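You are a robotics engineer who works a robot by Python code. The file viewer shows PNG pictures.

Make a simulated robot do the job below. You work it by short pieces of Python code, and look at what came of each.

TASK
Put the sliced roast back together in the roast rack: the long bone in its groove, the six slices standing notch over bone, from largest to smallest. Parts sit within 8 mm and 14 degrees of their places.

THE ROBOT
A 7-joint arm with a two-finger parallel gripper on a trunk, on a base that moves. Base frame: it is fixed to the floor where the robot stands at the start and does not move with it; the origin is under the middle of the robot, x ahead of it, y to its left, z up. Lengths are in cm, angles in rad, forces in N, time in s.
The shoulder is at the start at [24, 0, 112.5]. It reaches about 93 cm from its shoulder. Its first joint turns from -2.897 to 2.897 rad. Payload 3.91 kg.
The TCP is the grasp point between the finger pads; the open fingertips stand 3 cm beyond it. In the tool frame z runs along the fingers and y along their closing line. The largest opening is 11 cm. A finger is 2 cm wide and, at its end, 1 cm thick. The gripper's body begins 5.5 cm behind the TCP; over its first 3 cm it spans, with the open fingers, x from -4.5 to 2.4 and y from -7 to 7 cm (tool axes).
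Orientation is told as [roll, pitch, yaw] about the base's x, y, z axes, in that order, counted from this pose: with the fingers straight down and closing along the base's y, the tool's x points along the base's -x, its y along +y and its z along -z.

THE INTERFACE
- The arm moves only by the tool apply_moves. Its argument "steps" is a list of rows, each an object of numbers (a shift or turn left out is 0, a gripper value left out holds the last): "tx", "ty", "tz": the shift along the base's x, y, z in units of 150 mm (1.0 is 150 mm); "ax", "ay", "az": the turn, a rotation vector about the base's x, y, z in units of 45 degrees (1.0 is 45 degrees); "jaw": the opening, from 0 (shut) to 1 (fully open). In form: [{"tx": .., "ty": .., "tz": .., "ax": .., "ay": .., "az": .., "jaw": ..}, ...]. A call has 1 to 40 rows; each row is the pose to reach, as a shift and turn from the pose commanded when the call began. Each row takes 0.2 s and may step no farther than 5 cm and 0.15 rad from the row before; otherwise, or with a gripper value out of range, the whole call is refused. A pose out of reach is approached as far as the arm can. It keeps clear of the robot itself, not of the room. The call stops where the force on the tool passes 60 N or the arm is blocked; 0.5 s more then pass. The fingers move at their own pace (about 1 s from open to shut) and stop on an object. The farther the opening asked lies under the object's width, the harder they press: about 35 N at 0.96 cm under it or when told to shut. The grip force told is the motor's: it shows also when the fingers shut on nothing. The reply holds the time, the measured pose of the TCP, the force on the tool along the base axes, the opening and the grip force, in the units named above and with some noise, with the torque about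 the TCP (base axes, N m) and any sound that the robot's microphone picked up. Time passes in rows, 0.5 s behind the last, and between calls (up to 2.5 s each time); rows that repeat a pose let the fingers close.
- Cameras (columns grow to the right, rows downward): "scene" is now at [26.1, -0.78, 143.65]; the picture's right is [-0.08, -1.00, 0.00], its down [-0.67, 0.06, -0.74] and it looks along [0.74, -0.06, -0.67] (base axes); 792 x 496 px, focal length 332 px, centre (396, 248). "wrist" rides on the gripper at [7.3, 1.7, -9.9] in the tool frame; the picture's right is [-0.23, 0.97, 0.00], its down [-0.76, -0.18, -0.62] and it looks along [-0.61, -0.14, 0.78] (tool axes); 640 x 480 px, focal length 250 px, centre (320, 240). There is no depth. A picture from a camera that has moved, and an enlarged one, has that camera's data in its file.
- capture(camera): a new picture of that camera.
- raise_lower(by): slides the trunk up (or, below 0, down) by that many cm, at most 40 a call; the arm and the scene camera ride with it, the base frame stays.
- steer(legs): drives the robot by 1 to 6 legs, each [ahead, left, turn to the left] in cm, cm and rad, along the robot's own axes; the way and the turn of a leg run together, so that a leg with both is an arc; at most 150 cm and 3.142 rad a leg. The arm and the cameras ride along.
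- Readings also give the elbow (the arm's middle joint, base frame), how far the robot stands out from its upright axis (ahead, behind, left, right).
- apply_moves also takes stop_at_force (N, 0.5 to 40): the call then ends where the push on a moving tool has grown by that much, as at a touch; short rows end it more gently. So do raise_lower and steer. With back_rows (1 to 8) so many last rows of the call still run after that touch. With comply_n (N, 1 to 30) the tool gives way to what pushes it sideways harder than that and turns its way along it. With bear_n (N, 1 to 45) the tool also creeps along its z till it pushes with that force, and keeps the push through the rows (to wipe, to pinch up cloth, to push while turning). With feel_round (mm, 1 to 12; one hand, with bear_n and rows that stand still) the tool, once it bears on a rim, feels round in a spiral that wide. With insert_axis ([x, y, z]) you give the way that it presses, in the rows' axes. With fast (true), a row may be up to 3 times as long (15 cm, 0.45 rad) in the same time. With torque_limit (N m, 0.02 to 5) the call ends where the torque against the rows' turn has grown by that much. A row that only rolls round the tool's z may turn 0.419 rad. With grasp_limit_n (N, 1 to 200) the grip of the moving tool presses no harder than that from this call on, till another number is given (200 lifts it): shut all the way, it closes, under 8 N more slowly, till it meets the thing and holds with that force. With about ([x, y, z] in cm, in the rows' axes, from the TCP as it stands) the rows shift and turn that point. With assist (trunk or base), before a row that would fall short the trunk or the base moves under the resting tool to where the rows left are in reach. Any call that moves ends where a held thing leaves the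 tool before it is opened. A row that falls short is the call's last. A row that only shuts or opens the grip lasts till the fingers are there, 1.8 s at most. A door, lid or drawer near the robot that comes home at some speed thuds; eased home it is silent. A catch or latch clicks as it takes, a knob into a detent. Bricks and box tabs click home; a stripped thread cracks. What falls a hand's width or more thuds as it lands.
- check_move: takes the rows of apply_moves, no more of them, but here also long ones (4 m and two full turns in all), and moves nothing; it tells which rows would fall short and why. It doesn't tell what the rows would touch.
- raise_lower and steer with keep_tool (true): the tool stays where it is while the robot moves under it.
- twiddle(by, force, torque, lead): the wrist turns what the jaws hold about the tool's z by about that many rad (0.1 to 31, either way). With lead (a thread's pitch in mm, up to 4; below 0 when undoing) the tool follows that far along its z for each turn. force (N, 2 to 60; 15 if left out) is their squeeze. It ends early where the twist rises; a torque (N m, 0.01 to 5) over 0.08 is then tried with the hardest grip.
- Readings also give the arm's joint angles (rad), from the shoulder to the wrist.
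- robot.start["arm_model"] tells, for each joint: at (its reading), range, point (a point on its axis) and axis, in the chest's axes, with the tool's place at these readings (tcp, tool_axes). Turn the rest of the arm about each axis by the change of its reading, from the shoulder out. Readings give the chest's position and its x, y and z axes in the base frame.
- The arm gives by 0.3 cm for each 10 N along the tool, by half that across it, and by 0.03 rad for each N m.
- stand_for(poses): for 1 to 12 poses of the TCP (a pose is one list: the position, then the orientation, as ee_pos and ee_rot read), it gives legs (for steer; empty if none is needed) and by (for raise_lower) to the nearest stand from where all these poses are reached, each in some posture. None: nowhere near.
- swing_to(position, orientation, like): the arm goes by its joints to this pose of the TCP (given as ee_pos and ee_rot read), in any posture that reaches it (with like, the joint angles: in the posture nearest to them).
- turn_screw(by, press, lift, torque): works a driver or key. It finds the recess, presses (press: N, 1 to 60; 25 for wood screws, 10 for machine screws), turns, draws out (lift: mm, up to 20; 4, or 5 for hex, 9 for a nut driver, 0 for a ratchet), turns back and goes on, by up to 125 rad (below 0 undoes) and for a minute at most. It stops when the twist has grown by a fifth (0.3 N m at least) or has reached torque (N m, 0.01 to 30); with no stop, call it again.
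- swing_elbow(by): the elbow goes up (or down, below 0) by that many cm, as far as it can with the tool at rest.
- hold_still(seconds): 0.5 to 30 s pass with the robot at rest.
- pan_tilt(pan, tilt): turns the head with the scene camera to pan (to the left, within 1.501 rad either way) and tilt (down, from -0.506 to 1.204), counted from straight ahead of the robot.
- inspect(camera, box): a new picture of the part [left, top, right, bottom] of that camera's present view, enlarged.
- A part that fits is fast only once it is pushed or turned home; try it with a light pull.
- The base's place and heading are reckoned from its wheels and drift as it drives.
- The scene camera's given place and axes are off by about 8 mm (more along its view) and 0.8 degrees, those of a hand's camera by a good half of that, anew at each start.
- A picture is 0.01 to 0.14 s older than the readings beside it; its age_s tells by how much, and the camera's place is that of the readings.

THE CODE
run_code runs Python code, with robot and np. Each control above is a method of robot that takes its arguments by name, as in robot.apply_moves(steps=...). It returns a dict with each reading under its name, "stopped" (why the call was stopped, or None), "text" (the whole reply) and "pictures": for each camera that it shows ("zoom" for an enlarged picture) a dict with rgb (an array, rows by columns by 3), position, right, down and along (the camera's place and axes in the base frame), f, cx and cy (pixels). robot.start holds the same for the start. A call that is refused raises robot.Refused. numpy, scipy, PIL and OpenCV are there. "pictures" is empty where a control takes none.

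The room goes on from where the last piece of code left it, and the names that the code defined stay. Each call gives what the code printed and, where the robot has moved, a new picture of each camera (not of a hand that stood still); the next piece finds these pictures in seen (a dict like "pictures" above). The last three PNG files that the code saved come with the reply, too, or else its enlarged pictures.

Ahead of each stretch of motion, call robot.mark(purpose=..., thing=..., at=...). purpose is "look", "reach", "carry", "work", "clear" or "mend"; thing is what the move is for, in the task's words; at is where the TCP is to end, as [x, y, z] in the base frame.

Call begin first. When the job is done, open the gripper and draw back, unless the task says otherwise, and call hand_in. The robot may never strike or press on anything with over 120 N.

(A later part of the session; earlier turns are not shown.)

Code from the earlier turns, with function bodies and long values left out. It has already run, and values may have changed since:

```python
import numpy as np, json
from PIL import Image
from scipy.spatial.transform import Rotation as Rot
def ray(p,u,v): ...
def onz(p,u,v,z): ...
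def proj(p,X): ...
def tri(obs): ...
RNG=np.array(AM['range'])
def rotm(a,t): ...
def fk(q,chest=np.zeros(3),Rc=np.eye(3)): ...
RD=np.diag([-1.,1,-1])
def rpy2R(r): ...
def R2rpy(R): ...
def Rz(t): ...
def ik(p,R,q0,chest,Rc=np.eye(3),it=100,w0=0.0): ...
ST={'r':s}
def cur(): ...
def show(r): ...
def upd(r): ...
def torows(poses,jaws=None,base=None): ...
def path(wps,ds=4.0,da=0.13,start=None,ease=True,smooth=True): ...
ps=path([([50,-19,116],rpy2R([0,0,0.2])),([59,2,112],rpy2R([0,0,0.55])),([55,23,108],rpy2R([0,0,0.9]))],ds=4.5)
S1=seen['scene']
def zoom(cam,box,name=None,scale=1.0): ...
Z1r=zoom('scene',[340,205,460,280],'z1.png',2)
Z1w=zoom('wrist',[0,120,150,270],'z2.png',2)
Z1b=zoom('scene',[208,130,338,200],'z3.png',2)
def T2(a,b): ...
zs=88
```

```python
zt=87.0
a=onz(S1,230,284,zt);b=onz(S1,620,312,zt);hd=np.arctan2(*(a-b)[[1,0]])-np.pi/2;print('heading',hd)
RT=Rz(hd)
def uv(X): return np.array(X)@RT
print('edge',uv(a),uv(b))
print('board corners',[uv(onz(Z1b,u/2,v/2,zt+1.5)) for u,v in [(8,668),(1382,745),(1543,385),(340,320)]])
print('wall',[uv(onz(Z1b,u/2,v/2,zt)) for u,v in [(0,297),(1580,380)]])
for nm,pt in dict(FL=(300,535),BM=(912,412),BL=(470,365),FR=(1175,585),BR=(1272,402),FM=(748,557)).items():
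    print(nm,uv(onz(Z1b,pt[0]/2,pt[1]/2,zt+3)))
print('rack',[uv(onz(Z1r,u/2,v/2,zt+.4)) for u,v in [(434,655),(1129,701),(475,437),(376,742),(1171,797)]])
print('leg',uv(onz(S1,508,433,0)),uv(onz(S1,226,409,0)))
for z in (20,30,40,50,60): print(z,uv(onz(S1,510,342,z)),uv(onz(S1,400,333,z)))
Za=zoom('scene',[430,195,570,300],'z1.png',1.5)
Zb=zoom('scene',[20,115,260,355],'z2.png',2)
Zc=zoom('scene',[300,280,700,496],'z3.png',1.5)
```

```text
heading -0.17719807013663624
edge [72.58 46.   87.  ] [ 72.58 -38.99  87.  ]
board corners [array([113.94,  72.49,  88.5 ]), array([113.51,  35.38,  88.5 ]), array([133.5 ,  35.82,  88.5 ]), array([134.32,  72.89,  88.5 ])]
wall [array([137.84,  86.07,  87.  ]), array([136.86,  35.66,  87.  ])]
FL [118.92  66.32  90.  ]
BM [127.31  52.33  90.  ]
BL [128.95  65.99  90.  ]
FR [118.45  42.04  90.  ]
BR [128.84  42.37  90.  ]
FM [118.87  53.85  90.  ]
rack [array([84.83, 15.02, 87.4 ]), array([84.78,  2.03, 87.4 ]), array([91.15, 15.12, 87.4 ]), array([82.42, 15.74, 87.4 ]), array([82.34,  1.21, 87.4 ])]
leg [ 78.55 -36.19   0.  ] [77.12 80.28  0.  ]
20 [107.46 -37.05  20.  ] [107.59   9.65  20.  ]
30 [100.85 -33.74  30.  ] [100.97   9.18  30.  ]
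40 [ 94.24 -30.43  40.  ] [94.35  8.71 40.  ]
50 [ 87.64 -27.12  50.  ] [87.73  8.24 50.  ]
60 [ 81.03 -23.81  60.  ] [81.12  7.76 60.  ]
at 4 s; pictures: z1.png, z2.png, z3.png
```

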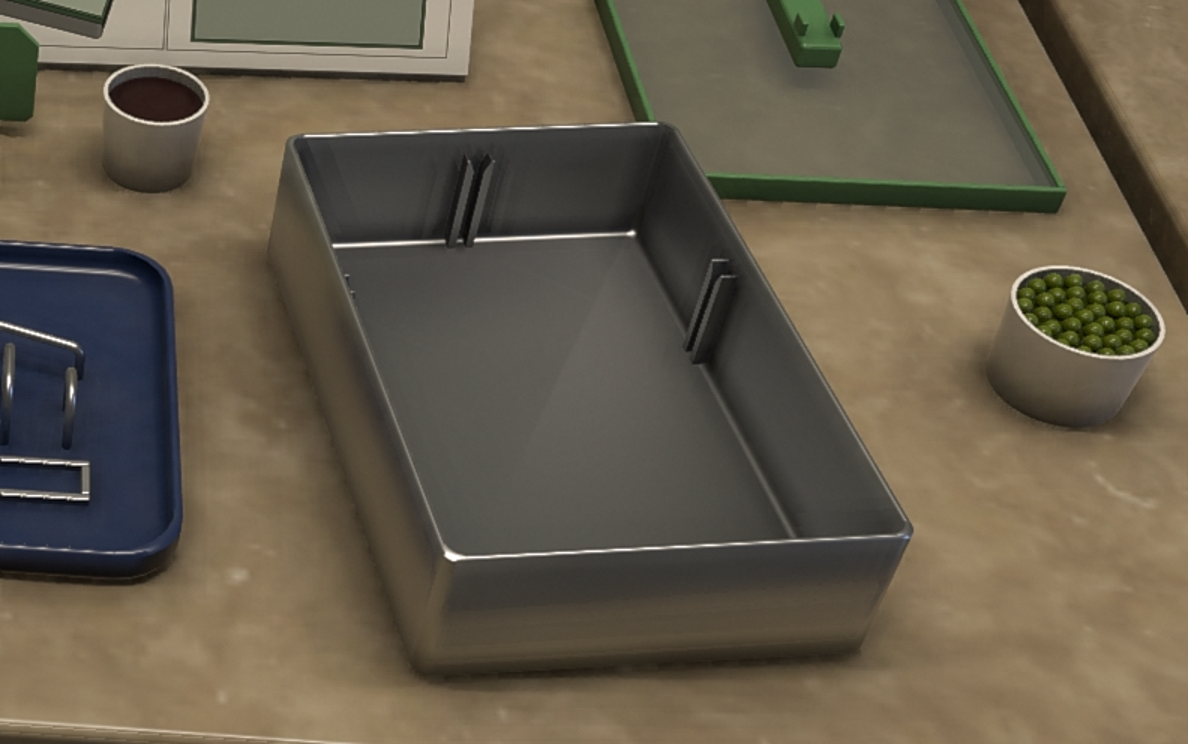

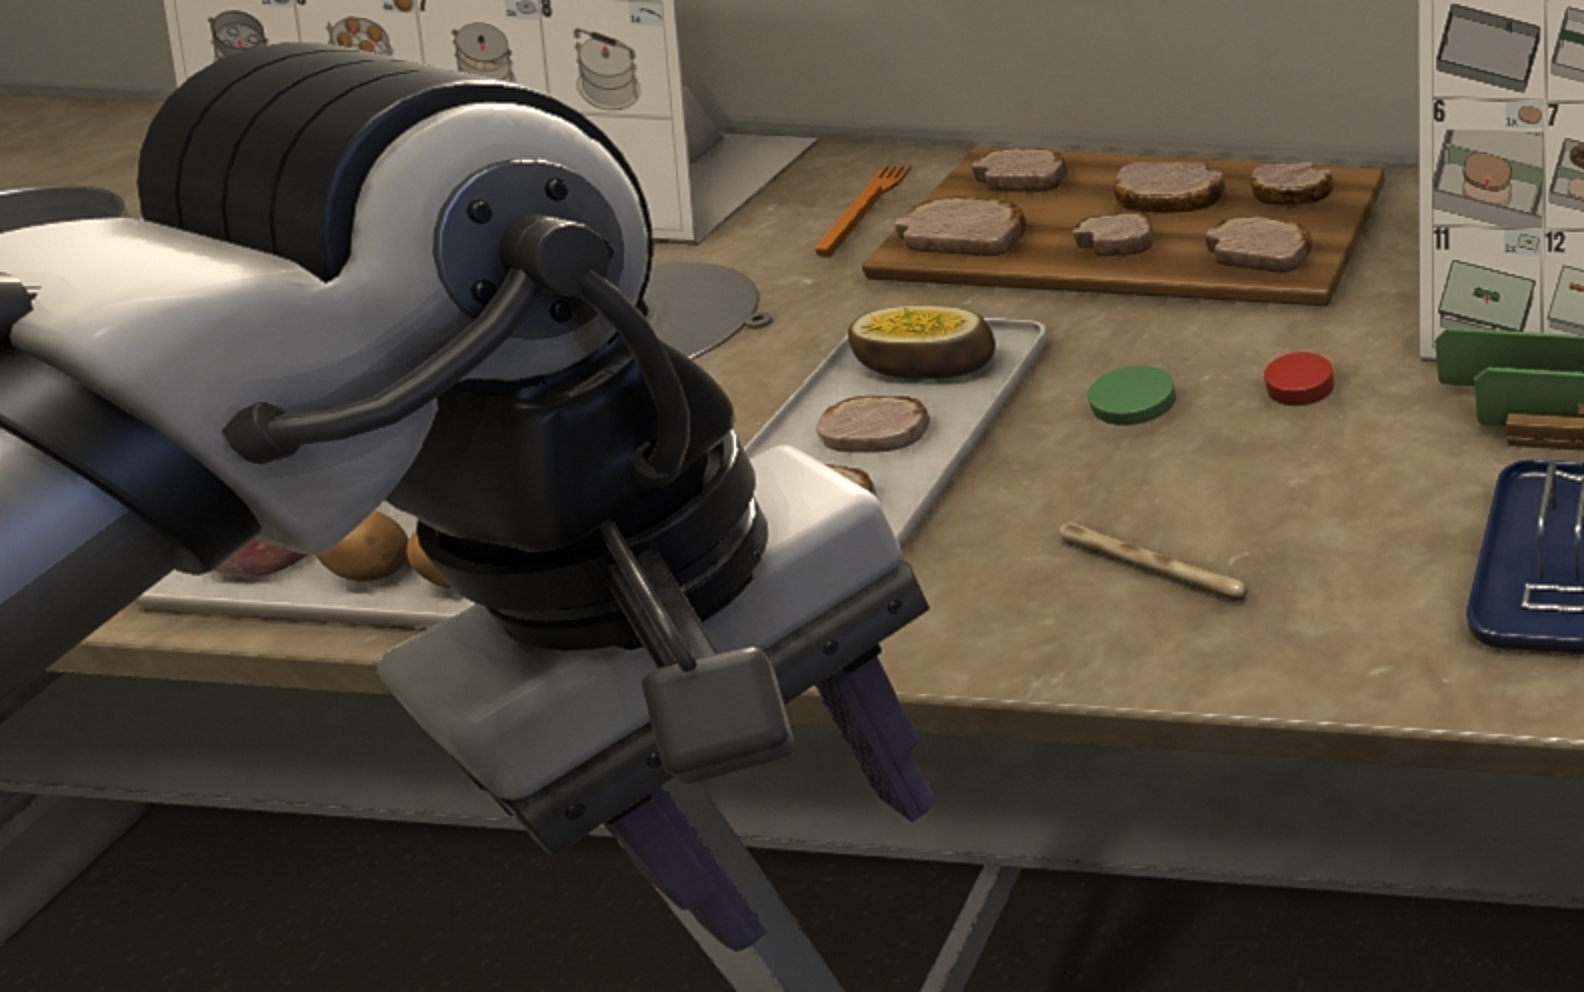

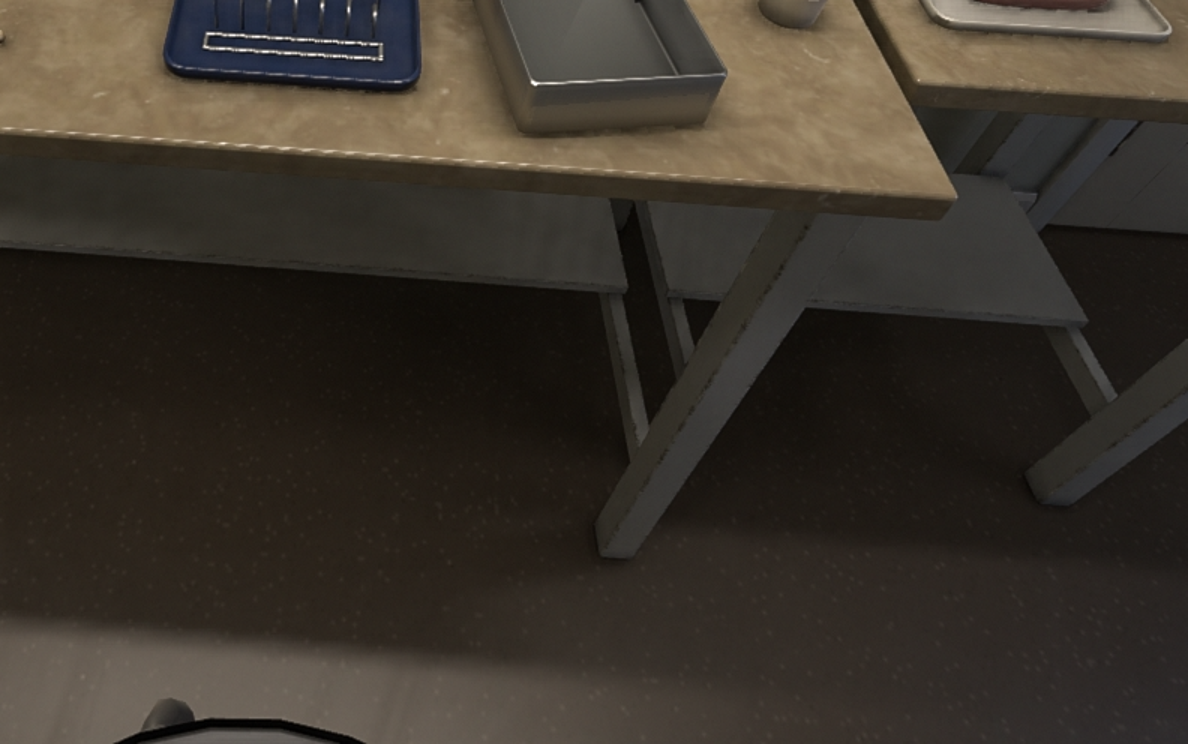

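```python
from PIL import ImageDraw
def vert(p,top,bot,z0):
    B=onz(p,*bot,z0);o,d=ray(p,*top)
    t=((B-o)[:2]@d[:2])/(d[:2]@d[:2]);return uv(B),uv(o+t*d)
print('box FL',vert(Za,(448/1.5,556/1.5),(418/1.5,670/1.5),zt))
print('box BL',vert(Za,(292/1.5,138/1.5),(268/1.5,268/1.5),zt))
print('box FR',vert(Za,(912/1.5,533/1.5),(862/1.5,650/1.5),zt))
print('cup',vert(Za,(155/1.5,122/1.5),(150/1.5,190/1.5),zt))
print('green front',vert(Z1r,(222/2,20/2),(228/2,165/2),zt+.5))
for top,bot in [((430,490),(434,655)),((550,500),(549,663)),((669,520),(665,671)),((787,542),(781,679)),((904,562),(897,686)),((1020,582),(1013,694)),((1136,602),(1129,701)),((1158,525),(1155,572))]:
    print('hoop',vert(Z1r,(top[0]/2,top[1]/2),(bot[0]/2,bot[1]/2),zt+.4))
print('sign',vert(S1,(343,96),(343,200),zt),vert(S1,(491,99),(483,205),zt))
def boxedges(lo,hi):
    C=np.array([[x,y,z] for x in (lo[0],hi[0]) for y in (lo[1],hi[1]) for z in (lo[2],hi[2])])
    return [(C[i],C[j]) for i in range(8) for j in range(i+1,8) if bin(i^j).count('1')==1]
def draw(p,segs,name,scale=2,pts=()):
    im=Image.fromarray(p['rgb']);im=im.resize((int(im.width*scale),int(im.height*scale)),Image.BICUBIC);d=ImageDraw.Draw(im)
    for a,b,c in segs:
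        q=proj(p,[a,b])*scale;d.line([tuple(q[0]),tuple(q[1])],fill=c,width=1)
    for X,c in pts:
        q=proj(p,X)[0]*scale;d.ellipse([q[0]-2,q[1]-2,q[0]+2,q[1]+2],fill=c)
    im.save(name)
p0,R0=cur()
segs=[]
for lo,hi,c in [((-1,2.5,-5.5),(1,3.5,3),'red'),((-1,-3.5,-5.5),(1,-2.5,3),'red'),((-4.5,-7,-8.5),(2.4,7,-5.5),'yellow'),((-4.5,-7,-12),(2.4,7,-8.5),'cyan')]:
    for a,b in boxedges(lo,hi): segs.append((p0+R0@a,p0+R0@b,c))
for z,rr in ((-13.5,5),(-20.5,5)):
    C=[p0+R0@np.array([rr*np.cos(t),rr*np.sin(t),z]) for t in np.linspace(0,2*np.pi,25)]
    segs+= [(C[i],C[i+1],'lime') for i in range(24)]
draw(Zb,segs,'z1.png',pts=[(p0+R0@np.array([7.3,1.7,-9.9]),'red')])
```

```text
box FL (array([76.03, -9.29, 87.  ]), array([76.02, -9.35, 92.22]))
box BL (array([95.68, -5.32, 87.  ]), array([95.66, -5.47, 93.09]))
box FR (array([ 78.18, -23.41,  87.  ]), array([ 78.18, -23.4 ,  92.33]))
cup (array([100.11,  -0.88,  87.  ]), array([100.12,  -0.8 ,  90.27]))
green front (array([99.41, 21.55, 87.5 ]), array([99.45, 21.39, 91.22]))
hoop (array([84.83, 15.02, 87.4 ]), array([84.85, 14.9 , 91.49]))
hoop (array([84.81, 12.85, 87.4 ]), array([84.83, 12.71, 91.44]))
hoop (array([84.79, 10.67, 87.4 ]), array([84.81, 10.55, 91.15]))
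hoop (array([84.78,  8.49, 87.4 ]), array([84.78,  8.41, 90.82]))
hoop (array([84.79,  6.33, 87.4 ]), array([84.79,  6.28, 90.5 ]))
hoop (array([84.77,  4.18, 87.4 ]), array([84.77,  4.17, 90.21]))
hoop (array([84.78,  2.03, 87.4 ]), array([84.78,  2.05, 89.88]))
hoop (array([88.39,  1.63, 87.4 ]), array([88.39,  1.65, 88.6 ]))
sign (array([108.34,  27.58,  87.  ]), array([109.1 ,  24.49, 116.87])) (array([109.56, -14.39,  87.  ]), array([110.14, -11.15, 116.9 ]))
at 4 s; pictures: z1.png
```

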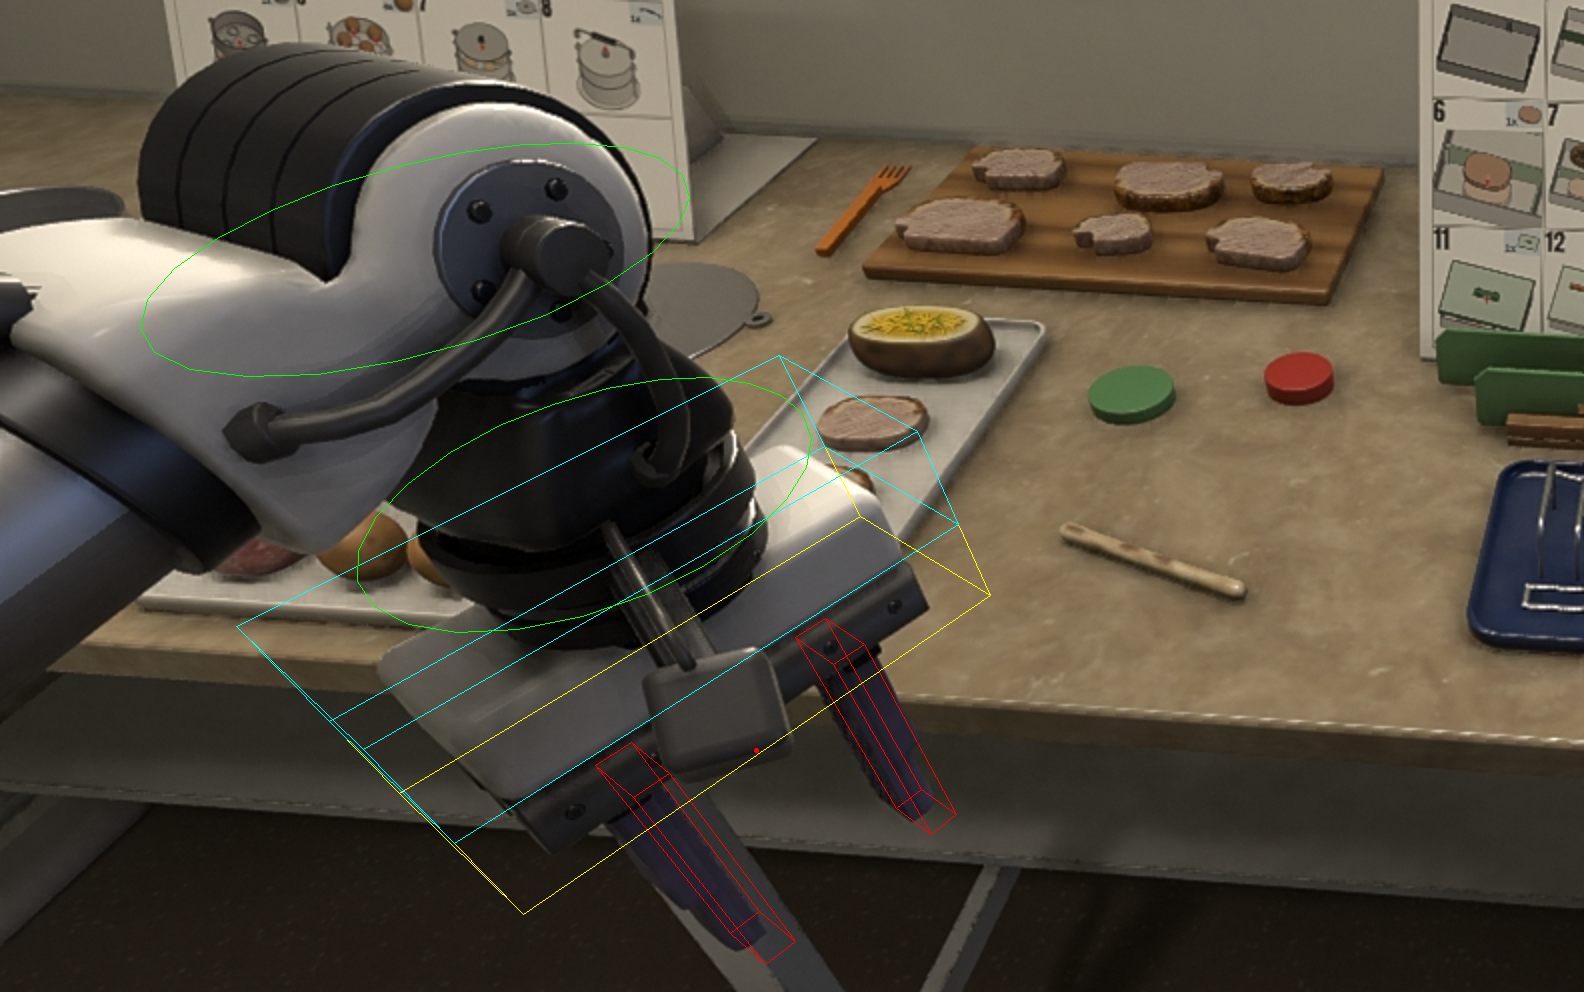

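```python
def Rx(t): return rotm(np.array([1.,0,0]),t)
def Ry(t): return rotm(np.array([0,1.,0]),t)
D=np.radians
EO=3.53;L1=36.0;L2=36.0
def aik(p,R,sh,phi,hdg=0.,wsign=-1):
    W=p-20.5*R[:,2]-sh;W=Rz(-hdg)@W;R=Rz(-hdg)@R;d=np.linalg.norm(W);l=np.hypot(L1,EO)
    if d>2*l-1e-3: return None
    q4=2*np.arccos(d/2/l)+2*np.arctan2(EO,L1)*(-1)
    n=W/d;up=np.array([0,0,1.])-n[2]*n;up/=np.linalg.norm(up);lf=np.cross(up,n)
    e=np.cos(phi)*up+np.sin(phi)*lf
    E=n*d/2+e*np.sqrt(l*l-d*d/4)
    ax4=np.cross(E,W-E);ax4/=np.linalg.norm(ax4)
    ua=rotm(ax4,-np.arctan2(EO,L1))@E/l
    q2=np.arccos(-ua[2]);q1=-np.arctan2(ua[1],ua[0])
    R2=Rz(-q1)@Ry(-q2);a=R2.T@ax4
    q3=-(np.arctan2(a[1],a[0])+np.pi/2);q3=(q3+np.pi)%(2*np.pi)-np.pi
    R3=R2@Rz(-q3);w=R3.T@(W-E)
    q4=np.arctan2(w[0],-w[2])+np.arctan2(EO,L2)
    R4=R3@Ry(-q4);M=R4.T@R@RD.T
    a,b,c=Rot.from_matrix(M).as_euler('ZYZ')
    q5,q6,q7=-a,-b,-c
    if wsign>0: q5,q6,q7=q5+np.pi,-q6,q7+np.pi
    wr=lambda x:(x+np.pi)%(2*np.pi)-np.pi
    return np.array([q1,q2,q3,q4,wr(q5),q6,wr(q7)]),Rz(hdg)@E+sh
p0,R0=cur();sh=np.array(ST['r']['chest position'])+[10,0,0]
for ph in (0.9,1.0,1.1,1.2): print(aik(p0,R0,sh,ph))
print(ST['r']['joint angles'],ST['r']['elbow'])
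def toolR(yaw,th): return Rz(yaw)@Ry(th)@RD   # th>0: fingers point toward the camera side (-x at yaw 0)
print(toolR(D(90),D(50)),toolR(D(90),D(-40)),sep='\n')
def tip2tcp(t,R): return np.array(t,float)-3*R[:,2]
KP=dict(bone=((84.5,39,87.2),toolR(D(70),0)),groove=((83.2,8.5,87.8),toolR(D(90),0)),
 FL=((119,66,88.7),toolR(0,0)),BL=((129,66,88.7),toolR(0,D(-15))),FR=((118.5,42,88.7),toolR(D(-9),0)),FM=((119,54,88.7),toolR(D(8),0)),
 BM=((127.3,52.3,89.3),toolR(D(184),D(50))),BR=((128.8,42.4,89.3),toolR(D(189),D(50))),
 down=((88,32,87.2),toolR(D(90),0)),regr=((88,32,87.8),toolR(D(90),D(50))),
 s1=((87,14,90.5),toolR(D(90),D(-40))),s1up=((87,14,98),toolR(D(90),D(-40))),s6=((85,3,89.5),toolR(D(90),D(-40))),s6up=((85,3,96),toolR(D(90),D(-40))))
def marg(q): return np.minimum(q-RNG[:,0],RNG[:,1]-q)
PH=D(np.arange(-170,171,10))
def feas(name,sh,hdg=0,m=0.05):
    t,R=KP[name];p=tip2tcp(t,R);out=[]
    for ph in PH:
        a=aik(p,R,sh,ph,hdg)
        if a is None: return []
        if marg(a[0])[[0,1,2,3,5]].min()>m and a[1][2]>97: out.append(int(round(np.degrees(ph))))
    return out
def rngs(l):
    o=[];
    for x in l:
        if o and x-o[-1][1]==10:o[-1][1]=x
        else:o.append([x,x])
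    return ' '.join(f'{a}..{b}' for a,b in o)
for shp in [(62,36,116.5),(66,30,116.5),(66,40,116.5),(70,25,116.5),(70,35,116.5),(70,35,110),(74,40,116.5)]:
    print(shp)
    for k in KP: print('   ',k,rngs(feas(k,np.array(shp,float))))
```

```text
(array([-1.85,  2.33,  1.51,  2.1 , -2.28, -1.26, -1.05]), array([ 20.09,  25.87, 137.28]))
(array([-1.85,  2.24,  1.47,  2.1 , -2.21, -1.32, -1.1 ]), array([ 19.79,  27.78, 135.07]))
(array([-1.83,  2.16,  1.42,  2.1 , -2.15, -1.4 , -1.15]), array([ 19.69,  29.54, 132.71]))
(array([-1.82,  2.07,  1.38,  2.1 , -2.1 , -1.47, -1.2 ]), array([ 19.78,  31.11, 130.22]))
[-1.737, 1.789, 1.241, 2.1, -1.932, -1.733, -1.326] [21.41, 35.28, 121.18]
[[-0.   -1.   -0.  ]
 [-0.64  0.   -0.77]
 [ 0.77  0.   -0.64]]
[[-0.   -1.    0.  ]
 [-0.77  0.    0.64]
 [-0.64  0.   -0.77]]
(62, 36, 116.5)
    bone 
    groove -110..-60 60..110
    FL -140..-40 40..140
    BL -170..-40 40..170
    FR -120..-40 40..120
    FM -130..-40 40..130
    BM -120..-40 40..120
    BR -120..-40 40..120
    down 
    regr -60..-40 40..110
    s1 -120..-50 50..70
    s1up -120..-60 60..70
    s6 -110..-40 40..70
    s6up -110..-50 50..70
(66, 30, 116.5)
    bone 
    groove 
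    FL -140..-40 40..140
    BL -170..-40 40..170
    FR -120..-40 40..120
    FM -130..-40 40..130
    BM -120..-40 40..120
    BR -120..-40 40..120
    down 
    regr -70..-40 40..110
    s1 -120..-50 50..80
    s1up -120..-60 60..70
    s6 -110..-40 40..80
    s6up -110..-50 50..70
(66, 40, 116.5)
    bone 
    groove -110..-60 60..110
    FL -130..-40 40..130
    BL -160..-40 40..160
    FR -120..-50 50..120
    FM -120..-40 40..120
    BM -120..-40 40..120
    BR -120..-40 40..120
    down 
    regr 
    s1 -110..-50 50..80
    s1up -110..-60 60..70
    s6 -100..-40 40..70
    s6up -100..-40 40..70
(70, 25, 116.5)
    bone 
    groove 
    FL -140..-40 40..140
    BL -170..-40 40..170
    FR -120..-50 50..120
    FM -120..-40 40..120
    BM -120..-40 40..120
    BR -110..-40 40..110
    down 
    regr -70..-40 40..110
    s1 -110..-50 50..80
    s1up -120..-60 60..70
    s6 -110..-50 50..80
    s6up -110..-60 60..80
(70, 35, 116.5)
    bone 
    groove -110..-60 60..110
    FL -130..-40 40..130
    BL -150..-40 40..150
    FR -120..-50 50..120
    FM -120..-50 50..120
    BM -110..-40 40..110
    BR -110..-40 40..110
    down 
    regr 
    s1 -120..-50 50..80
    s1up -110..-60 60..70
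    s6 -100..-40 40..80
    s6up -100..-50 50..70
(70, 35, 110)
    bone 
    groove -110..-60 60..110
    FL -120..-50 50..120
    BL -130..-40 40..130
    FR -110..-60 60..110
    FM -110..-50 50..110
    BM -110..-50 50..110
    BR -110..-50 50..110
    down 
    regr 
    s1 -110..-60 60..80
    s1up -110..-60 60..70
    s6 -100..-50 50..70
    s6up -100..-60 60..70
(74, 40, 116.5)
    bone 
    groove -110..-60 60..110
    FL -120..-50 50..120
    BL -130..-40 40..130
    FR -120..-50 50..120
    FM -120..-50 50..120
    BM -110..-40 40..110
    BR -110..-40 40..110
    down 
    regr 
    s1 -110..-50 50..80
    s1up -100..-60 60..80
    s6 -100..-40 40..80
    s6up -90..-50 50..70
at 4 s; pictures: none, as the robot has not moved
```

```python
a=aik(p0,R0,sh,1.55);print(a,fk(a[0],sh-[10,0,0])[0])
KP['down']=((90,32,87.2),toolR(D(90),0));KP['regr']=((90,32,87.8),toolR(D(90),D(50)))
KP['FL']=((119,66,88.7),toolR(0,D(-5)))
for shp in [(57,38,116.5),(57,32,116.5),(59,28,116.5),(62,22,116.5),(57,38,112.5)]:
    print(shp)
    for k in KP:
        t,R=KP[k];a=aik(tip2tcp(t,R),R,np.array(shp,float),D(68))
        print('   ',k,rngs(feas(k,np.array(shp,float))),a, np.linalg.norm(np.array(t)-23.5*R[:,2]-shp).round(1))
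```

```text
..170 (array([-0.91,  1.7 ,  1.94,  1.02, -1.87, -1.24, -0.05]), array([ 81.63,  64.3 , 119.71])) 66.3
    BL -170..-40 40..170 (array([-0.61,  1.58,  1.96,  0.44, -1.99, -1.16,  0.21]), array([ 88.46,  55.83, 115.61])) 71.8
    FR -130..-40 40..130 (array([-0.67,  1.74,  1.92,  1.29, -1.84, -1.29, -0.4 ]), array([ 87.11,  57.45, 121.38])) 61.8
    FM -140..-40 40..140 (array([-0.79,  1.72,  1.93,  1.16, -1.86, -1.31, -0.44]), array([ 84.54,  61.1 , 120.59])) 64.2
    BM -120..-40 40..120 (array([-0.98,  1.68,  2.  ,  1.6 , -0.73, -0.6 ,  1.84]), array([ 79.79,  65.98, 118.98])) 55.3
    BR -120..-40 40..120 (array([-0.76,  1.68,  2.  ,  1.59, -0.68, -0.83,  1.61]), array([ 85.28,  60.42, 118.96])) 55.4
    down -110..-60 60..110 (array([-0.92,  1.85,  1.89,  2.36, -1.55, -1.15, -2.97]), array([ 80.8 ,  63.75, 125.38])) 34.0
    regr -60..-40 40..110 (array([-1.36,  1.73,  2.07,  2.24, -2.41, -0.59, -1.72]), array([ 67.64,  72.34, 120.49])) 37.7
    s1 -120..-40 40..70 (array([ 0.08,  1.76,  1.94,  1.81, -1.85, -1.85,  2.89]), array([ 92.21,  31.97, 122.18])) 49.9
    s1up -120..-50 50..60 (array([ 0.04,  1.87,  1.82,  1.84, -1.96, -1.94,  2.91]), array([ 91.54,  33.31, 126.17])) 49.3
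    s6 -110..-40 40..70 (array([ 0.38,  1.7 ,  1.96,  1.47, -1.9 , -1.88,  2.92]), array([ 89.06,  21.6 , 119.98])) 58.1
    s6up -110..-40 40..60 (array([ 0.35,  1.8 ,  1.89,  1.5 , -1.98, -1.96,  2.92]), array([ 88.97,  22.58, 123.48])) 57.5
(57, 32, 116.5)
    bone -110..-60 60..110 (array([-1.42,  1.86,  1.89,  2.51, -1.49, -1.15, -2.29]), array([ 65.58,  65.9 , 125.77])) 29.0
    groove -110..-60 60..110 (array([-0.35,  1.85,  1.87,  2.31, -1.59, -1.16,  2.8 ]), array([ 90.88,  40.84, 125.57])) 35.6
    FL -170..-40 40..170 (array([-0.89,  1.66,  1.95,  0.8 , -1.92, -1.28,  0.14]), array([ 82.27,  57.82, 118.33])) 69.1
    BL  None 74.3
    FR -130..-40 40..130 (array([-0.75,  1.73,  1.93,  1.25, -1.85, -1.29, -0.28]), array([ 85.5 ,  53.78, 121.17])) 62.5
    FM -150..-40 40..150 (array([-0.83,  1.7 ,  1.94,  1.04, -1.88, -1.33, -0.3 ]), array([ 83.72,  56.14, 119.92])) 65.9
    BM -120..-40 40..120 (array([-1.05,  1.67,  2.  ,  1.52, -0.84, -0.5 ,  2.01]), array([ 77.77,  61.54, 118.61])) 57.0
    BR -120..-40 40..120 (array([-0.86,  1.68,  2.  ,  1.57, -0.7 , -0.74,  1.7 ]), array([ 82.89,  57.15, 118.86])) 55.9
    down -110..-60 60..110 (array([-1.11,  1.85,  1.89,  2.37, -1.55, -1.15, -2.8 ]), array([ 75.58,  61.72, 125.43])) 33.5
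    regr -60..-40 40..110 (array([-1.48,  1.72,  2.06,  2.17, -2.47, -0.75, -1.57]), array([ 63.48,  67.38, 120.32])) 40.0
    s1 -120..-50 50..70 (array([-0.08,  1.78,  1.94,  1.98, -1.81, -1.83,  2.88]), array([ 92.6 ,  31.61, 122.89])) 45.4
    s1up -120..-60 60..70 (array([-0.13,  1.89,  1.79,  2.01, -1.94, -1.92,  2.9 ]), array([ 91.63,  33.07, 126.91])) 44.7
    s6 -120..-40 40..70 (array([ 0.22,  1.74,  1.96,  1.69, -1.89, -1.84,  2.87]), array([ 91.11,  20.86, 121.09])) 53.0
    s6up -110..-50 50..70 (array([ 0.19,  1.83,  1.86,  1.72, -1.97, -1.93,  2.87]), array([ 90.8 ,  21.99, 124.6 ])) 52.3
(59, 28, 116.5)
    bone  (array([-1.58,  1.86,  1.9 ,  2.53, -1.48, -1.15, -2.14]), array([ 61.87,  62.84, 125.8 ])) 28.4
    groove -110..-60 60..110 (array([-0.46,  1.86,  1.87,  2.44, -1.54, -1.16,  2.78]), array([ 91.61,  40.5 , 125.93])) 31.5
    FL -170..-40 40..170 (array([-0.93,  1.65,  1.95,  0.76, -1.93, -1.29,  0.22]), array([ 83.02,  55.  , 118.1 ])) 69.4
    BL  None 74.5
    FR -130..-40 40..130 (array([-0.84,  1.74,  1.92,  1.32, -1.84, -1.28, -0.24]), array([ 85.16,  52.47, 121.54])) 61.3
    FM -140..-40 40..140 (array([-0.91,  1.71,  1.94,  1.07, -1.87, -1.32, -0.24]), array([ 83.7 ,  54.19, 120.08])) 65.5
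    BM -120..-40 40..120 (array([-1.13,  1.67,  2.  ,  1.54, -0.89, -0.45,  2.11]), array([ 77.13,  59.23, 118.68])) 56.7
    BR -120..-40 40..120 (array([-0.96,  1.68,  2.  ,  1.62, -0.69, -0.7 ,  1.73]), array([ 82.15,  55.67, 119.11])) 54.6
    down -110..-60 60..110 (array([-1.26,  1.86,  1.89,  2.43, -1.52, -1.15, -2.7 ]), array([ 72.85,  60.16, 125.57])) 31.8
    regr -60..-40 40..110 (array([-1.59,  1.72,  2.06,  2.15, -2.47, -0.85, -1.49]), array([ 61.48,  63.89, 120.29])) 40.4
    s1 -120..-50 50..70 (array([-0.18,  1.8 ,  1.94,  2.13, -1.8 , -1.81,  2.83]), array([ 94.37,  31.01, 123.43])) 41.2
    s1up -120..-60 60..70 (array([-0.24,  1.9 ,  1.77,  2.15, -1.94, -1.9 ,  2.86]), array([ 93.15,  32.64, 127.49])) 40.4
    s6 -120..-40 40..70 (array([ 0.14,  1.76,  1.95,  1.86, -1.89, -1.81,  2.79]), array([ 93.84,  19.9 , 121.86])) 48.6
    s6up -120..-50 50..70 (array([ 0.1 ,  1.85,  1.85,  1.89, -1.99, -1.89,  2.8 ]), array([ 93.39,  21.18, 125.4 ])) 47.9
(62, 22, 116.5)
    bone  (array([-1.82,  1.86,  1.89,  2.52, -1.48, -1.15, -1.89]), array([ 56.7 ,  56.56, 125.78])) 28.8
    groove  (array([-0.65,  1.88,  1.88,  2.61, -1.46, -1.15,  2.78]), array([ 91.61,  40.32, 126.31])) 25.7
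    FL -170..-40 40..170 (array([-0.97,  1.63,  1.96,  0.64, -1.95, -1.31,  0.38]), array([ 84.96,  49.94, 117.31])) 70.5
    BL  None 75.3
    FR -130..-40 40..130 (array([-0.98,  1.75,  1.92,  1.38, -1.83, -1.27, -0.17]), array([ 84.53,  49.79, 121.88])) 60.1
    FM -140..-40 40..140 (array([-1.01,  1.71,  1.94,  1.07, -1.87, -1.32, -0.14]), array([ 83.86,  50.59, 120.09])) 65.5
    BM -120..-40 40..120 (array([-1.25,  1.67,  2.  ,  1.53, -1.04, -0.38,  2.32]), array([ 76.34,  55.14, 118.64])) 56.8
    BR -120..-40 40..120 (array([-1.11,  1.69,  2.  ,  1.67, -0.69, -0.62,  1.8 ]), array([ 80.82,  52.76, 119.35])) 53.5
    down -110..-60 60..110 (array([-1.5 ,  1.86,  1.89,  2.47, -1.5 , -1.15, -2.52]), array([ 67.98,  56.48, 125.68])) 30.3
    regr -70..-40 40..110 (array([-1.74,  1.72,  2.05,  2.1 , -2.47, -1.  , -1.38]), array([ 59.2 ,  57.88, 120.15])) 41.9
    s1 -120..-50 50..70 (array([-0.33,  1.82,  1.94,  2.33, -1.76, -1.78,  2.77]), array([ 96.42,  30.17, 124.05])) 35.0
    s1up -120..-60 60..70 (array([-0.4 ,  1.92,  1.74,  2.36, -1.93, -1.88,  2.82]), array([ 94.71,  32.06, 128.21])) 34.0
    s6 -120..-50 50..80 (array([ 0.01,  1.78,  1.96,  2.09, -1.89, -1.76,  2.69]), array([ 97.43,  18.24, 122.77])) 42.1
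    s6up -120..-60 60..70 (array([-0.04,  1.87,  1.82,  2.12, -2.01, -1.84,  2.7 ]), array([ 96.73,  19.8 , 126.37])) 41.2
(57, 38, 112.5)
    bone  (array([-1.27,  1.92,  1.75,  2.55, -1.62, -1.18, -2.47]), array([ 70.44,  69.52, 124.1 ])) 27.6
    groove -110..-60 60..110 (array([-0.21,  1.89,  1.78,  2.18, -1.73, -1.22,  2.8 ]), array([ 91.34,  41.66, 123.25])) 39.5
    FL -150..-40 40..150 (array([-0.92,  1.75,  1.91,  1.03, -1.9 , -1.29, -0.05]), array([ 81.27,  64.3 , 117.78])) 66.2
    BL -170..-40 40..170 (array([-0.62,  1.64,  1.95,  0.48, -1.99, -1.21,  0.19]), array([ 88.14,  56.35, 113.85])) 71.6
    FR -120..-40 40..120 (array([-0.68,  1.8 ,  1.89,  1.3 , -1.88, -1.34, -0.39]), array([ 86.64,  57.53, 119.45])) 61.6
    FM -130..-40 40..130 (array([-0.8 ,  1.77,  1.9 ,  1.16, -1.89, -1.36, -0.44]), array([ 84.13,  61.12, 118.66])) 64.0
    BM -110..-40 40..110 (array([-1.  ,  1.74,  1.95,  1.63, -0.84, -0.63,  1.91]), array([ 79.13,  66.22, 117.26])) 54.5
    BR -110..-40 40..110 (array([-0.78,  1.74,  1.95,  1.62, -0.77, -0.85,  1.66]), array([ 84.68,  60.8 , 117.23])) 54.6
    down -110..-60 60..110 (array([-0.96,  1.9 ,  1.77,  2.37, -1.67, -1.2 , -2.93]), array([ 79.45,  64.11, 123.58])) 33.6
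    regr -60..-50 50..110 (array([-1.39,  1.79,  1.98,  2.28, -2.47, -0.63, -1.75]), array([ 66.49,  72.29, 119.  ])) 36.4
    s1 -120..-50 50..70 (array([ 0.05,  1.82,  1.88,  1.83, -1.91, -1.9 ,  2.9 ]), array([ 91.91,  32.71, 120.36])) 49.4
    s1up -120..-60 60..60 (array([ 0.02,  1.92,  1.75,  1.83, -2.02, -2.  ,  2.92]), array([ 91.01,  33.91, 124.12])) 49.4
    s6 -110..-40 40..70 (array([ 0.36,  1.76,  1.92,  1.49, -1.95, -1.93,  2.92]), array([ 89.05,  22.22, 118.17])) 57.6
    s6up -100..-50 50..60 (array([ 0.34,  1.85,  1.84,  1.5 , -2.02, -2.02,  2.93]), array([ 88.71,  23.09, 121.49])) 57.4
at 4 s; pictures: none, as the robot has not moved
```

```python
for shp in [(57,38,116.5),(60,48,116.5)]:
  for ph in (-60,-90):
    print(shp,ph)
    for k in KP:
        t,R=KP[k];a=aik(tip2tcp(t,R),R,np.array(shp,float),D(ph),wsign=1)
        print('   ',k,a)
```

```text
(57, 38, 116.5) -60
    bone (array([ 1.09,  1.99, -1.95,  2.54, -1.63,  1.01, -2.98]), array([ 75.23,   9.78, 129.91]))
    groove (array([ 1.82,  1.96, -1.95,  2.17, -1.44,  1.05,  1.81]), array([ 51.85,   4.4 , 128.87]))
    FL (array([ 0.01,  1.76, -2.07,  1.02, -1.21,  1.21, -2.22]), array([ 92.71,  40.86, 121.52]))
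    BL (array([-0.21,  1.61, -2.1 ,  0.44, -1.23,  1.18, -2.5 ]), array([ 91.61,  48.53, 116.16]))
    FR (array([ 0.5 ,  1.82, -2.04,  1.29, -1.18,  1.21, -2.33]), array([ 89.46,  23.78, 123.74]))
    FM (array([ 0.25,  1.79, -2.06,  1.16, -1.16,  1.24, -2.5 ]), array([ 92.16,  32.14, 122.68]))
    BM (array([ 0.44,  1.77, -2.1 ,  1.6 , -2.44,  0.8 ,  1.67]), array([ 90.53,  25.53, 121.84]))
    BR (array([ 0.65,  1.77, -2.1 ,  1.59, -2.43,  0.57,  1.47]), array([ 87.14,  18.72, 121.81]))
    down (array([ 1.23,  1.97, -1.96,  2.36, -1.53,  1.02,  2.61]), array([ 71.23,   7.32, 129.33]))
    regr (array([ 0.59,  1.84, -2.15,  2.24, -1.68,  1.83, -3.1 ]), array([ 87.88,  20.77, 124.1 ]))
    s1 (array([ 1.71,  1.86, -2.04,  1.81, -0.6 ,  1.2 ,  1.21]), array([ 55.29,   2.99, 125.42]))
    s1up (array([ 1.76,  1.97, -1.92,  1.84, -0.51,  1.3 ,  1.25]), array([ 53.89,   4.38, 129.49]))
    s6 (array([ 1.7 ,  1.79, -2.07,  1.47, -0.62,  1.43,  1.01]), array([ 55.52,   2.38, 122.65]))
    s6up (array([ 1.73,  1.88, -2.  ,  1.5 , -0.56,  1.5 ,  1.05]), array([ 54.61,   3.24, 126.23]))
(57, 38, 116.5) -90
    bone (array([ 1.24,  1.51, -1.77,  2.54, -1.77,  1.51, -3.05]), array([ 71.96,   5.19, 113.6 ]))
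    groove (array([ 1.93,  1.51, -1.69,  2.17, -1.69,  1.51,  1.82]), array([ 47.51,   3.19, 113.9 ]))
    FL (array([ 0.07,  1.51, -1.6 ,  1.02, -1.67,  1.46, -2.19]), array([ 93.09,  38.9 , 114.31]))
    BL (array([-0.18,  1.5 , -1.59,  0.44, -1.74,  1.29, -2.49]), array([ 91.69,  47.92, 113.95]))
    FR (array([ 0.58,  1.52, -1.61,  1.29, -1.61,  1.52, -2.27]), array([ 88.97,  21.22, 114.35]))
    FM (array([ 0.33,  1.51, -1.61,  1.16, -1.61,  1.51, -2.45]), array([ 92.17,  29.83, 114.35]))
    BM (array([ 0.57,  1.42, -1.73,  1.6 , -2.57,  1.03,  1.29]), array([ 88.81,  21.88, 110.45]))
    BR (array([ 0.78,  1.42, -1.73,  1.59, -2.45,  0.81,  1.03]), array([ 84.69,  15.53, 110.45]))
    down (array([ 1.36,  1.51, -1.73,  2.36, -1.73,  1.51,  2.57]), array([ 67.79,   3.6 , 113.6 ]))
    regr (array([ 0.8 ,  1.41, -1.91,  2.24, -1.98,  2.28,  3.04]), array([ 84.06,  14.97, 109.7 ]))
    s1 (array([ 1.83,  1.47, -1.7 ,  1.81, -1.  ,  1.5 ,  1.5 ]), array([ 51.23,   2.51, 112.5 ]))
    s1up (array([ 1.84,  1.56, -1.58,  1.84, -0.88,  1.56,  1.57]), array([ 50.99,   2.33, 116.25]))
    s6 (array([ 1.8 ,  1.46, -1.68,  1.47, -1.01,  1.68,  1.25]), array([ 52.18,   2.43, 112.  ]))
    s6up (array([ 1.81,  1.54, -1.6 ,  1.5 , -0.93,  1.74,  1.31]), array([ 51.81,   2.22, 115.25]))
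(60, 48, 116.5) -60
    bone (array([ 1.5 ,  1.99, -1.96,  2.58, -1.66,  1.01,  2.94]), array([ 65.63,  14.92, 130.01]))
    groove (array([ 1.91,  1.93, -1.98,  1.96, -1.36,  1.08,  1.49]), array([ 51.58,  14.67, 127.75]))
    FL (array([ 0.3 ,  1.84, -2.03,  1.39, -1.28,  1.14, -2.16]), array([ 94.48,  40.47, 124.42]))
    BL (array([ 0.18,  1.76, -2.07,  1.06, -1.35,  1.06, -2.3 ]), array([ 95.65,  44.5 , 121.53]))
    FR (array([ 0.73,  1.85, -2.03,  1.43, -1.21,  1.18, -2.42]), array([ 88.16,  26.87, 124.8 ]))
    FM (array([ 0.52,  1.84, -2.03,  1.41, -1.2 ,  1.18, -2.53]), array([ 92.05,  33.32, 124.63]))
    BM (array([ 0.7 ,  1.8 , -2.1 ,  1.78, -2.54,  0.74,  1.67]), array([ 89.09,  27.49, 122.94]))
    BR (array([ 0.89,  1.79, -2.1 ,  1.69, -2.47,  0.46,  1.39]), array([ 84.81,  22.35, 122.41]))
    down (array([ 1.54,  1.97, -1.96,  2.34, -1.53,  1.02,  2.29]), array([ 64.4 ,  14.44, 129.27]))
    regr (array([ 0.93,  1.85, -2.18,  2.39, -1.92,  1.83,  3.05]), array([ 83.47,  21.63, 124.37]))
    s1 (array([ 1.74,  1.82, -2.06,  1.54, -0.62,  1.41,  1.03]), array([ 57.17,  12.65, 123.65]))
    s1up (array([ 1.78,  1.92, -1.97,  1.56, -0.54,  1.5 ,  1.07]), array([ 56.19,  13.81, 127.69]))
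    s6 (array([ 1.63,  1.7 , -2.1 ,  1.06, -0.65,  1.67,  0.81]), array([ 60.8 ,  11.96, 119.49]))
    s6up (array([ 1.66,  1.8 , -2.05,  1.1 , -0.6 ,  1.74,  0.85]), array([ 60.04,  12.44, 123.11]))
(60, 48, 116.5) -90
    bone (array([ 1.65,  1.51, -1.78,  2.58, -1.78,  1.51,  2.86]), array([ 60.66,  11.95, 113.6 ]))
    groove (array([ 2.02,  1.51, -1.66,  1.96, -1.66,  1.51,  1.51]), array([ 47.56,  14.13, 113.9 ]))
    FL (array([ 0.39,  1.51, -1.62,  1.39, -1.69,  1.47, -2.13]), array([ 94.59,  37.65, 114.31]))
    BL (array([ 0.25,  1.5 , -1.61,  1.06, -1.81,  1.33, -2.3 ]), array([ 95.64,  42.38, 113.95]))
    FR (array([ 0.82,  1.52, -1.62,  1.43, -1.62,  1.52, -2.37]), array([ 87.11,  24.15, 114.35]))
    FM (array([ 0.6 ,  1.52, -1.62,  1.41, -1.62,  1.52, -2.47]), array([ 91.58,  30.5 , 114.35]))
    BM (array([ 0.84,  1.42, -1.76,  1.78, -2.57,  0.96,  1.22]), array([ 86.25,  23.86, 110.45]))
    BR (array([ 1.02,  1.42, -1.74,  1.69, -2.38,  0.73,  0.87]), array([ 81.51,  19.55, 110.45]))
    down (array([ 1.67,  1.51, -1.73,  2.34, -1.73,  1.51,  2.26]), array([ 60.04,  11.94, 113.6 ]))
    regr (array([ 1.16,  1.42, -1.97,  2.39, -2.24,  2.25,  2.78]), array([ 77.14,  16.88, 109.7 ]))
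    s1 (array([ 1.84,  1.47, -1.67,  1.54, -1.  ,  1.68,  1.28]), array([ 53.76,  12.59, 112.5 ]))
    s1up (array([ 1.85,  1.56, -1.58,  1.56, -0.9 ,  1.75,  1.35]), array([ 53.45,  12.43, 116.25]))
    s6 (array([ 1.71,  1.45, -1.64,  1.06, -1.07,  1.87,  0.98]), array([ 58.53,  12.14, 112.  ]))
    s6up (array([ 1.72,  1.54, -1.59,  1.1 , -1.  ,  1.93,  1.04]), array([ 57.97,  11.91, 115.25]))
at 4 s; pictures: none, as the robot has not moved
```

```python
KP['BL']=((129,66,88.7),toolR(0,D(-18)))
KP['regr2']=((90,32,87.8),toolR(D(115),D(50)));KP['down2']=((90,32,87.2),toolR(D(115),0))
KP['boneup']=((84.5,39,100),toolR(D(70),0))
def feasR(name,sh,m=0.06):
    t,R=KP[name];p=tip2tcp(t,R);out=[];best=None
    for ph in D(np.arange(-170,0,10)):
        a=aik(p,R,sh,ph)
        if a is None: return '-'
        mm=marg(a[0]).min()
        if mm>m and a[1][2]>97: out.append(int(round(np.degrees(ph))))
        if best is None or mm>best[0]: best=(mm,np.degrees(ph),a[0])
    return rngs(out)+f'  m{best[0]:.2f}@{best[1]:.0f} {best[2]}'
for shp in [(55,44,116.5),(55,44,112.5)]:
    print(shp)
    for k in KP: print('  ',k,feasR(k,np.array(shp,float)))
```

```text
(55, 44, 116.5)
   bone -110..-60  m0.10@-110 [ 1.45  1.18 -1.64  2.47  1.27 -1.83 -0.23]
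   groove -120..-50  m0.51@-80 [ 1.87  1.65 -1.76  1.97  1.57 -1.36 -1.47]
   FL -170..-40  m0.56@-80 [ 0.17  1.6  -1.76  1.05  1.62 -1.37  0.87]
   BL -170..-40  m0.62@-110 [-0.01  1.39 -1.26  0.65  1.03 -1.35  0.64]
   FR -130..-40  m0.55@-80 [ 0.61  1.61 -1.75  1.18  1.68 -1.42  0.72]
   FM -140..-40  m0.56@-80 [ 0.39  1.61 -1.75  1.11  1.68 -1.42  0.57]
   BM -120..-40  m0.87@-100 [ 0.68  1.29 -1.6   1.56  0.56 -1.   -2.08]
   BR -120..-40  m0.72@-90 [ 0.84  1.42 -1.72  1.5   0.8  -0.72 -2.29]
   down -110..-50  m0.32@-100 [ 1.48  1.35 -1.64  2.25  1.35 -1.66 -0.8 ]
   regr -60..-40  m0.20@-50 [ 0.67  1.96 -2.26  2.23  1.4  -1.67 -0.09]
   s1 -120..-50  m0.51@-80 [ 1.72  1.59 -1.8   1.57  2.28 -1.5  -1.83]
   s1up -110..-50  m0.43@-80 [ 1.74  1.69 -1.7   1.6   2.37 -1.57 -1.78]
   s6 -100..-50  m0.37@-70 [ 1.62  1.64 -1.94  1.15  2.39 -1.64 -2.16]
   s6up -100..-50  m0.30@-70 [ 1.64  1.73 -1.89  1.18  2.44 -1.71 -2.11]
   regr2 -70..-40  m0.11@-60 [ 0.86  1.85 -2.2   2.45  0.94 -1.79 -0.33]
   down2 -110..-50  m0.32@-100 [ 1.48  1.35 -1.64  2.25  1.35 -1.66 -1.24]
   boneup -100..-70  m0.11@-100 [ 1.37  1.49 -1.3   2.46  1.73 -1.81 -0.12]
(55, 44, 112.5)
   bone -110..-60  m0.08@-100 [ 1.41  1.39 -1.57  2.48  1.46 -1.72 -0.16]
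   groove -110..-60  m0.46@-80 [ 1.88  1.7  -1.69  1.98  1.64 -1.41 -1.48]
   FL -150..-40  m0.51@-80 [ 0.18  1.65 -1.72  1.06  1.65 -1.42  0.87]
   BL -170..-40  m0.64@-100 [ 0.01  1.49 -1.41  0.67  1.21 -1.36  0.67]
   FR -130..-40  m0.50@-80 [ 0.62  1.66 -1.72  1.19  1.71 -1.47  0.72]
   FM -130..-40  m0.51@-80 [ 0.4   1.66 -1.72  1.12  1.72 -1.47  0.57]
   BM -110..-40  m0.82@-100 [ 0.68  1.34 -1.55  1.59  0.63 -1.05 -2.11]
   BR -120..-40  m0.68@-90 [ 0.85  1.47 -1.67  1.53  0.87 -0.77 -2.32]
   down -110..-60  m0.30@-90 [ 1.46  1.55 -1.61  2.26  1.53 -1.55 -0.77]
   regr -60..-50  m0.15@-60 [ 0.81  1.9  -2.06  2.27  1.39 -1.85 -0.16]
   s1 -110..-50  m0.47@-80 [ 1.74  1.64 -1.74  1.59  2.33 -1.54 -1.8 ]
   s1up -110..-60  m0.39@-80 [ 1.75  1.74 -1.65  1.59  2.43 -1.62 -1.75]
   s6 -100..-50  m0.33@-70 [ 1.63  1.7  -1.91  1.18  2.42 -1.68 -2.13]
   s6up -90..-50  m0.25@-70 [ 1.65  1.78 -1.85  1.19  2.48 -1.75 -2.08]
   regr2 -70..-50  m0.06@-70 [ 0.99  1.78 -2.01  2.5   0.94 -1.93 -0.48]
   down2 -110..-60  m0.30@-90 [ 1.46  1.55 -1.61  2.26  1.53 -1.55 -1.21]
   boneup -100..-70  m0.14@-100 [ 1.34  1.54 -1.18  2.42  1.85 -1.85 -0.11]
at 4 s; pictures: none, as the robot has not moved
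```

```python
tgt=np.array([55.5,-5,103.]);Rt=toolR(D(70),0)
a=aik(tgt,Rt,np.array([24,0,116.4]),D(-82));print(a)
robot.mark(purpose='reach',thing='long bone',at=[55.5,-5,103])
r=upd(robot.raise_lower(by=4))
try:
    r=upd(robot.swing_to(position=list(tgt),orientation=[0,0,float(D(70))],like=[float(x) for x in a[0]]))
    print(r['text'])
except robot.Refused as e: print('refused',e)
```

```text
(array([ 1.39,  1.78, -1.41,  2.4 ,  1.83, -1.52, -0.2 ]), array([ 33.78, -33.91, 124.33]))
{'stopped': None, 'clock': 5.0, 'ee_pos': [55.01, 23.18, 111.96], 'ee_rot': [-0.001, 0.001, 0.896], 'wrist_force': [0.3, 0.0, -0.1], 'moment': [0.04, 0.03, -0.03], 'opening': 5.01, 'gripper_force': 0.1, 'joint angles': [-1.737, 1.792, 1.241, 2.1, -1.934, -1.731, -1.325], 'elbow': [21.83, 34.93, 125.51], 'robot x, y, heading': [-0.01, -0.02, -0.0], 'chest position': [13.95, -0.02, 116.37]}
refused it found no way there; nothing moved
at 5 s; pictures: scene, wrist
```

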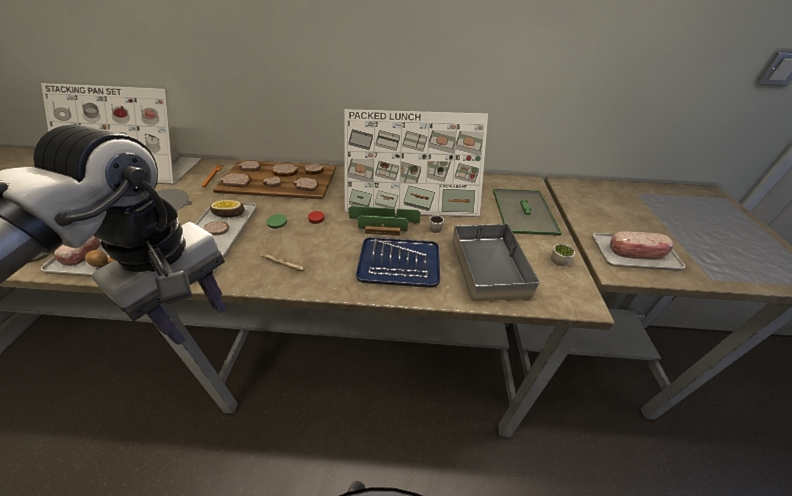

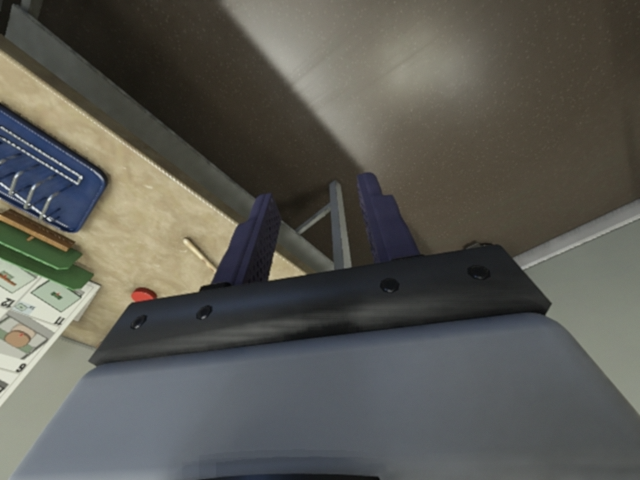

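```python
S2=seen['scene'];W2=seen['wrist']
qa=np.array(ST['r']['joint angles']);qb=a[0].copy();ch=np.array(ST['r']['chest position'])
def jpath(q1,q2,n=21):
    out=[fk(q1+(q2-q1)*t,ch) for t in np.linspace(0,1,n)]
    P=np.array([o[0] for o in out]);d=P[-1]-P[0]
    tt=np.clip((P-P[0])@d/(d@d),0,1);dev=np.linalg.norm(P-P[0]-np.outer(tt,d),axis=1).max()
    return dev,min(P[0,2],P[-1,2])-P[:,2].min(),P,np.array([o[2][3] for o in out]),np.array([o[2][5] for o in out])
print(jpath(qa,qb)[:2],jpath(qa,qb)[2][::4])
from scipy.optimize import minimize
def cost(qm):
    c=0
    for x,y in ((qa,qm),(qm,qb)):
        dev,sink,P,E,Wp=jpath(x,y,13)
        c+=max(0,dev-10)**2+max(0,sink-1.5)**2*4+0.05*np.linalg.norm(np.diff(P,axis=0),axis=1).sum()+0.5*((x-y)**2).sum()
        c+=(np.maximum(0,100-P[:,2])**2).sum()+(np.maximum(0,30-np.linalg.norm(Wp[:,:2]-[24,0],axis=1))**2).sum()*.3
    return c
res=minimize(cost,[-0.2,0.7,0,2.2,0,-1.8,-0.7],bounds=[(l+.1,h-.1) for l,h in RNG],method='L-BFGS-B')
qm=res.x;print(qm,res.fun)
for x,y in ((qa,qm),(qm,qb)):
    o=jpath(x,y);print(o[:2]);print(np.c_[o[2],o[3],o[4]][::4])
pm,Rm=fk(qm,ch)[:2];print(pm,R2rpy(Rm),Rm[:,2])
```

```text
(np.float64(60.02438979055359), np.float64(0.0)) [[ 54.98  23.15 111.94]
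 [ 68.76   2.97 138.05]
 [ 51.94  -3.64 164.49]
 [ 48.03  18.5  162.14]
 [ 65.4   17.56 131.08]
 [ 55.45  -5.02 102.97]]
[-0.18  1.03 -0.16  2.16 -0.07 -1.91 -0.76] 13.692267005123279
(np.float64(9.757288450846996), np.float64(0.0))
[[ 54.98  23.15 111.94  21.47  34.92 125.38  54.96  23.21 132.44]
 [ 65.26  16.69 120.22  31.97  34.97 120.83  56.07  14.51 138.42]
 [ 70.47  10.78 130.08  41.83  31.42 116.03  54.17  10.07 142.5 ]
 [ 72.17   9.23 137.32  49.74  24.78 111.02  52.7    9.6  143.73]
 [ 73.72  11.76 138.01  54.63  16.   105.86  53.57  10.94 141.67]
 [ 76.04  14.74 130.74  55.9    6.45 100.69  56.62  11.6  136.49]]
(np.float64(6.302308749140211), np.float64(0.0))
[[ 76.04  14.74 130.74  55.9    6.45 100.69  56.62  11.6  136.49]
 [ 73.07  15.73 135.66  58.32  -3.15 105.52  53.71   9.84 138.97]
 [ 70.84  16.36 132.54  57.01 -13.42 110.37  52.55   9.12 138.31]
 [ 69.33  12.91 123.09  51.99 -22.84 115.15  53.53   7.41 134.94]
 [ 65.07   4.44 111.68  43.87 -30.02 119.8   55.34   2.85 129.65]
 [ 55.45  -5.02 102.97  33.73 -33.93 124.31  55.46  -5.02 123.47]]
[ 76.04  14.74 130.74] [-1.21 -0.64  1.51] [ 0.95  0.15 -0.28]
at 5 s; pictures: none, as the robot has not moved
```

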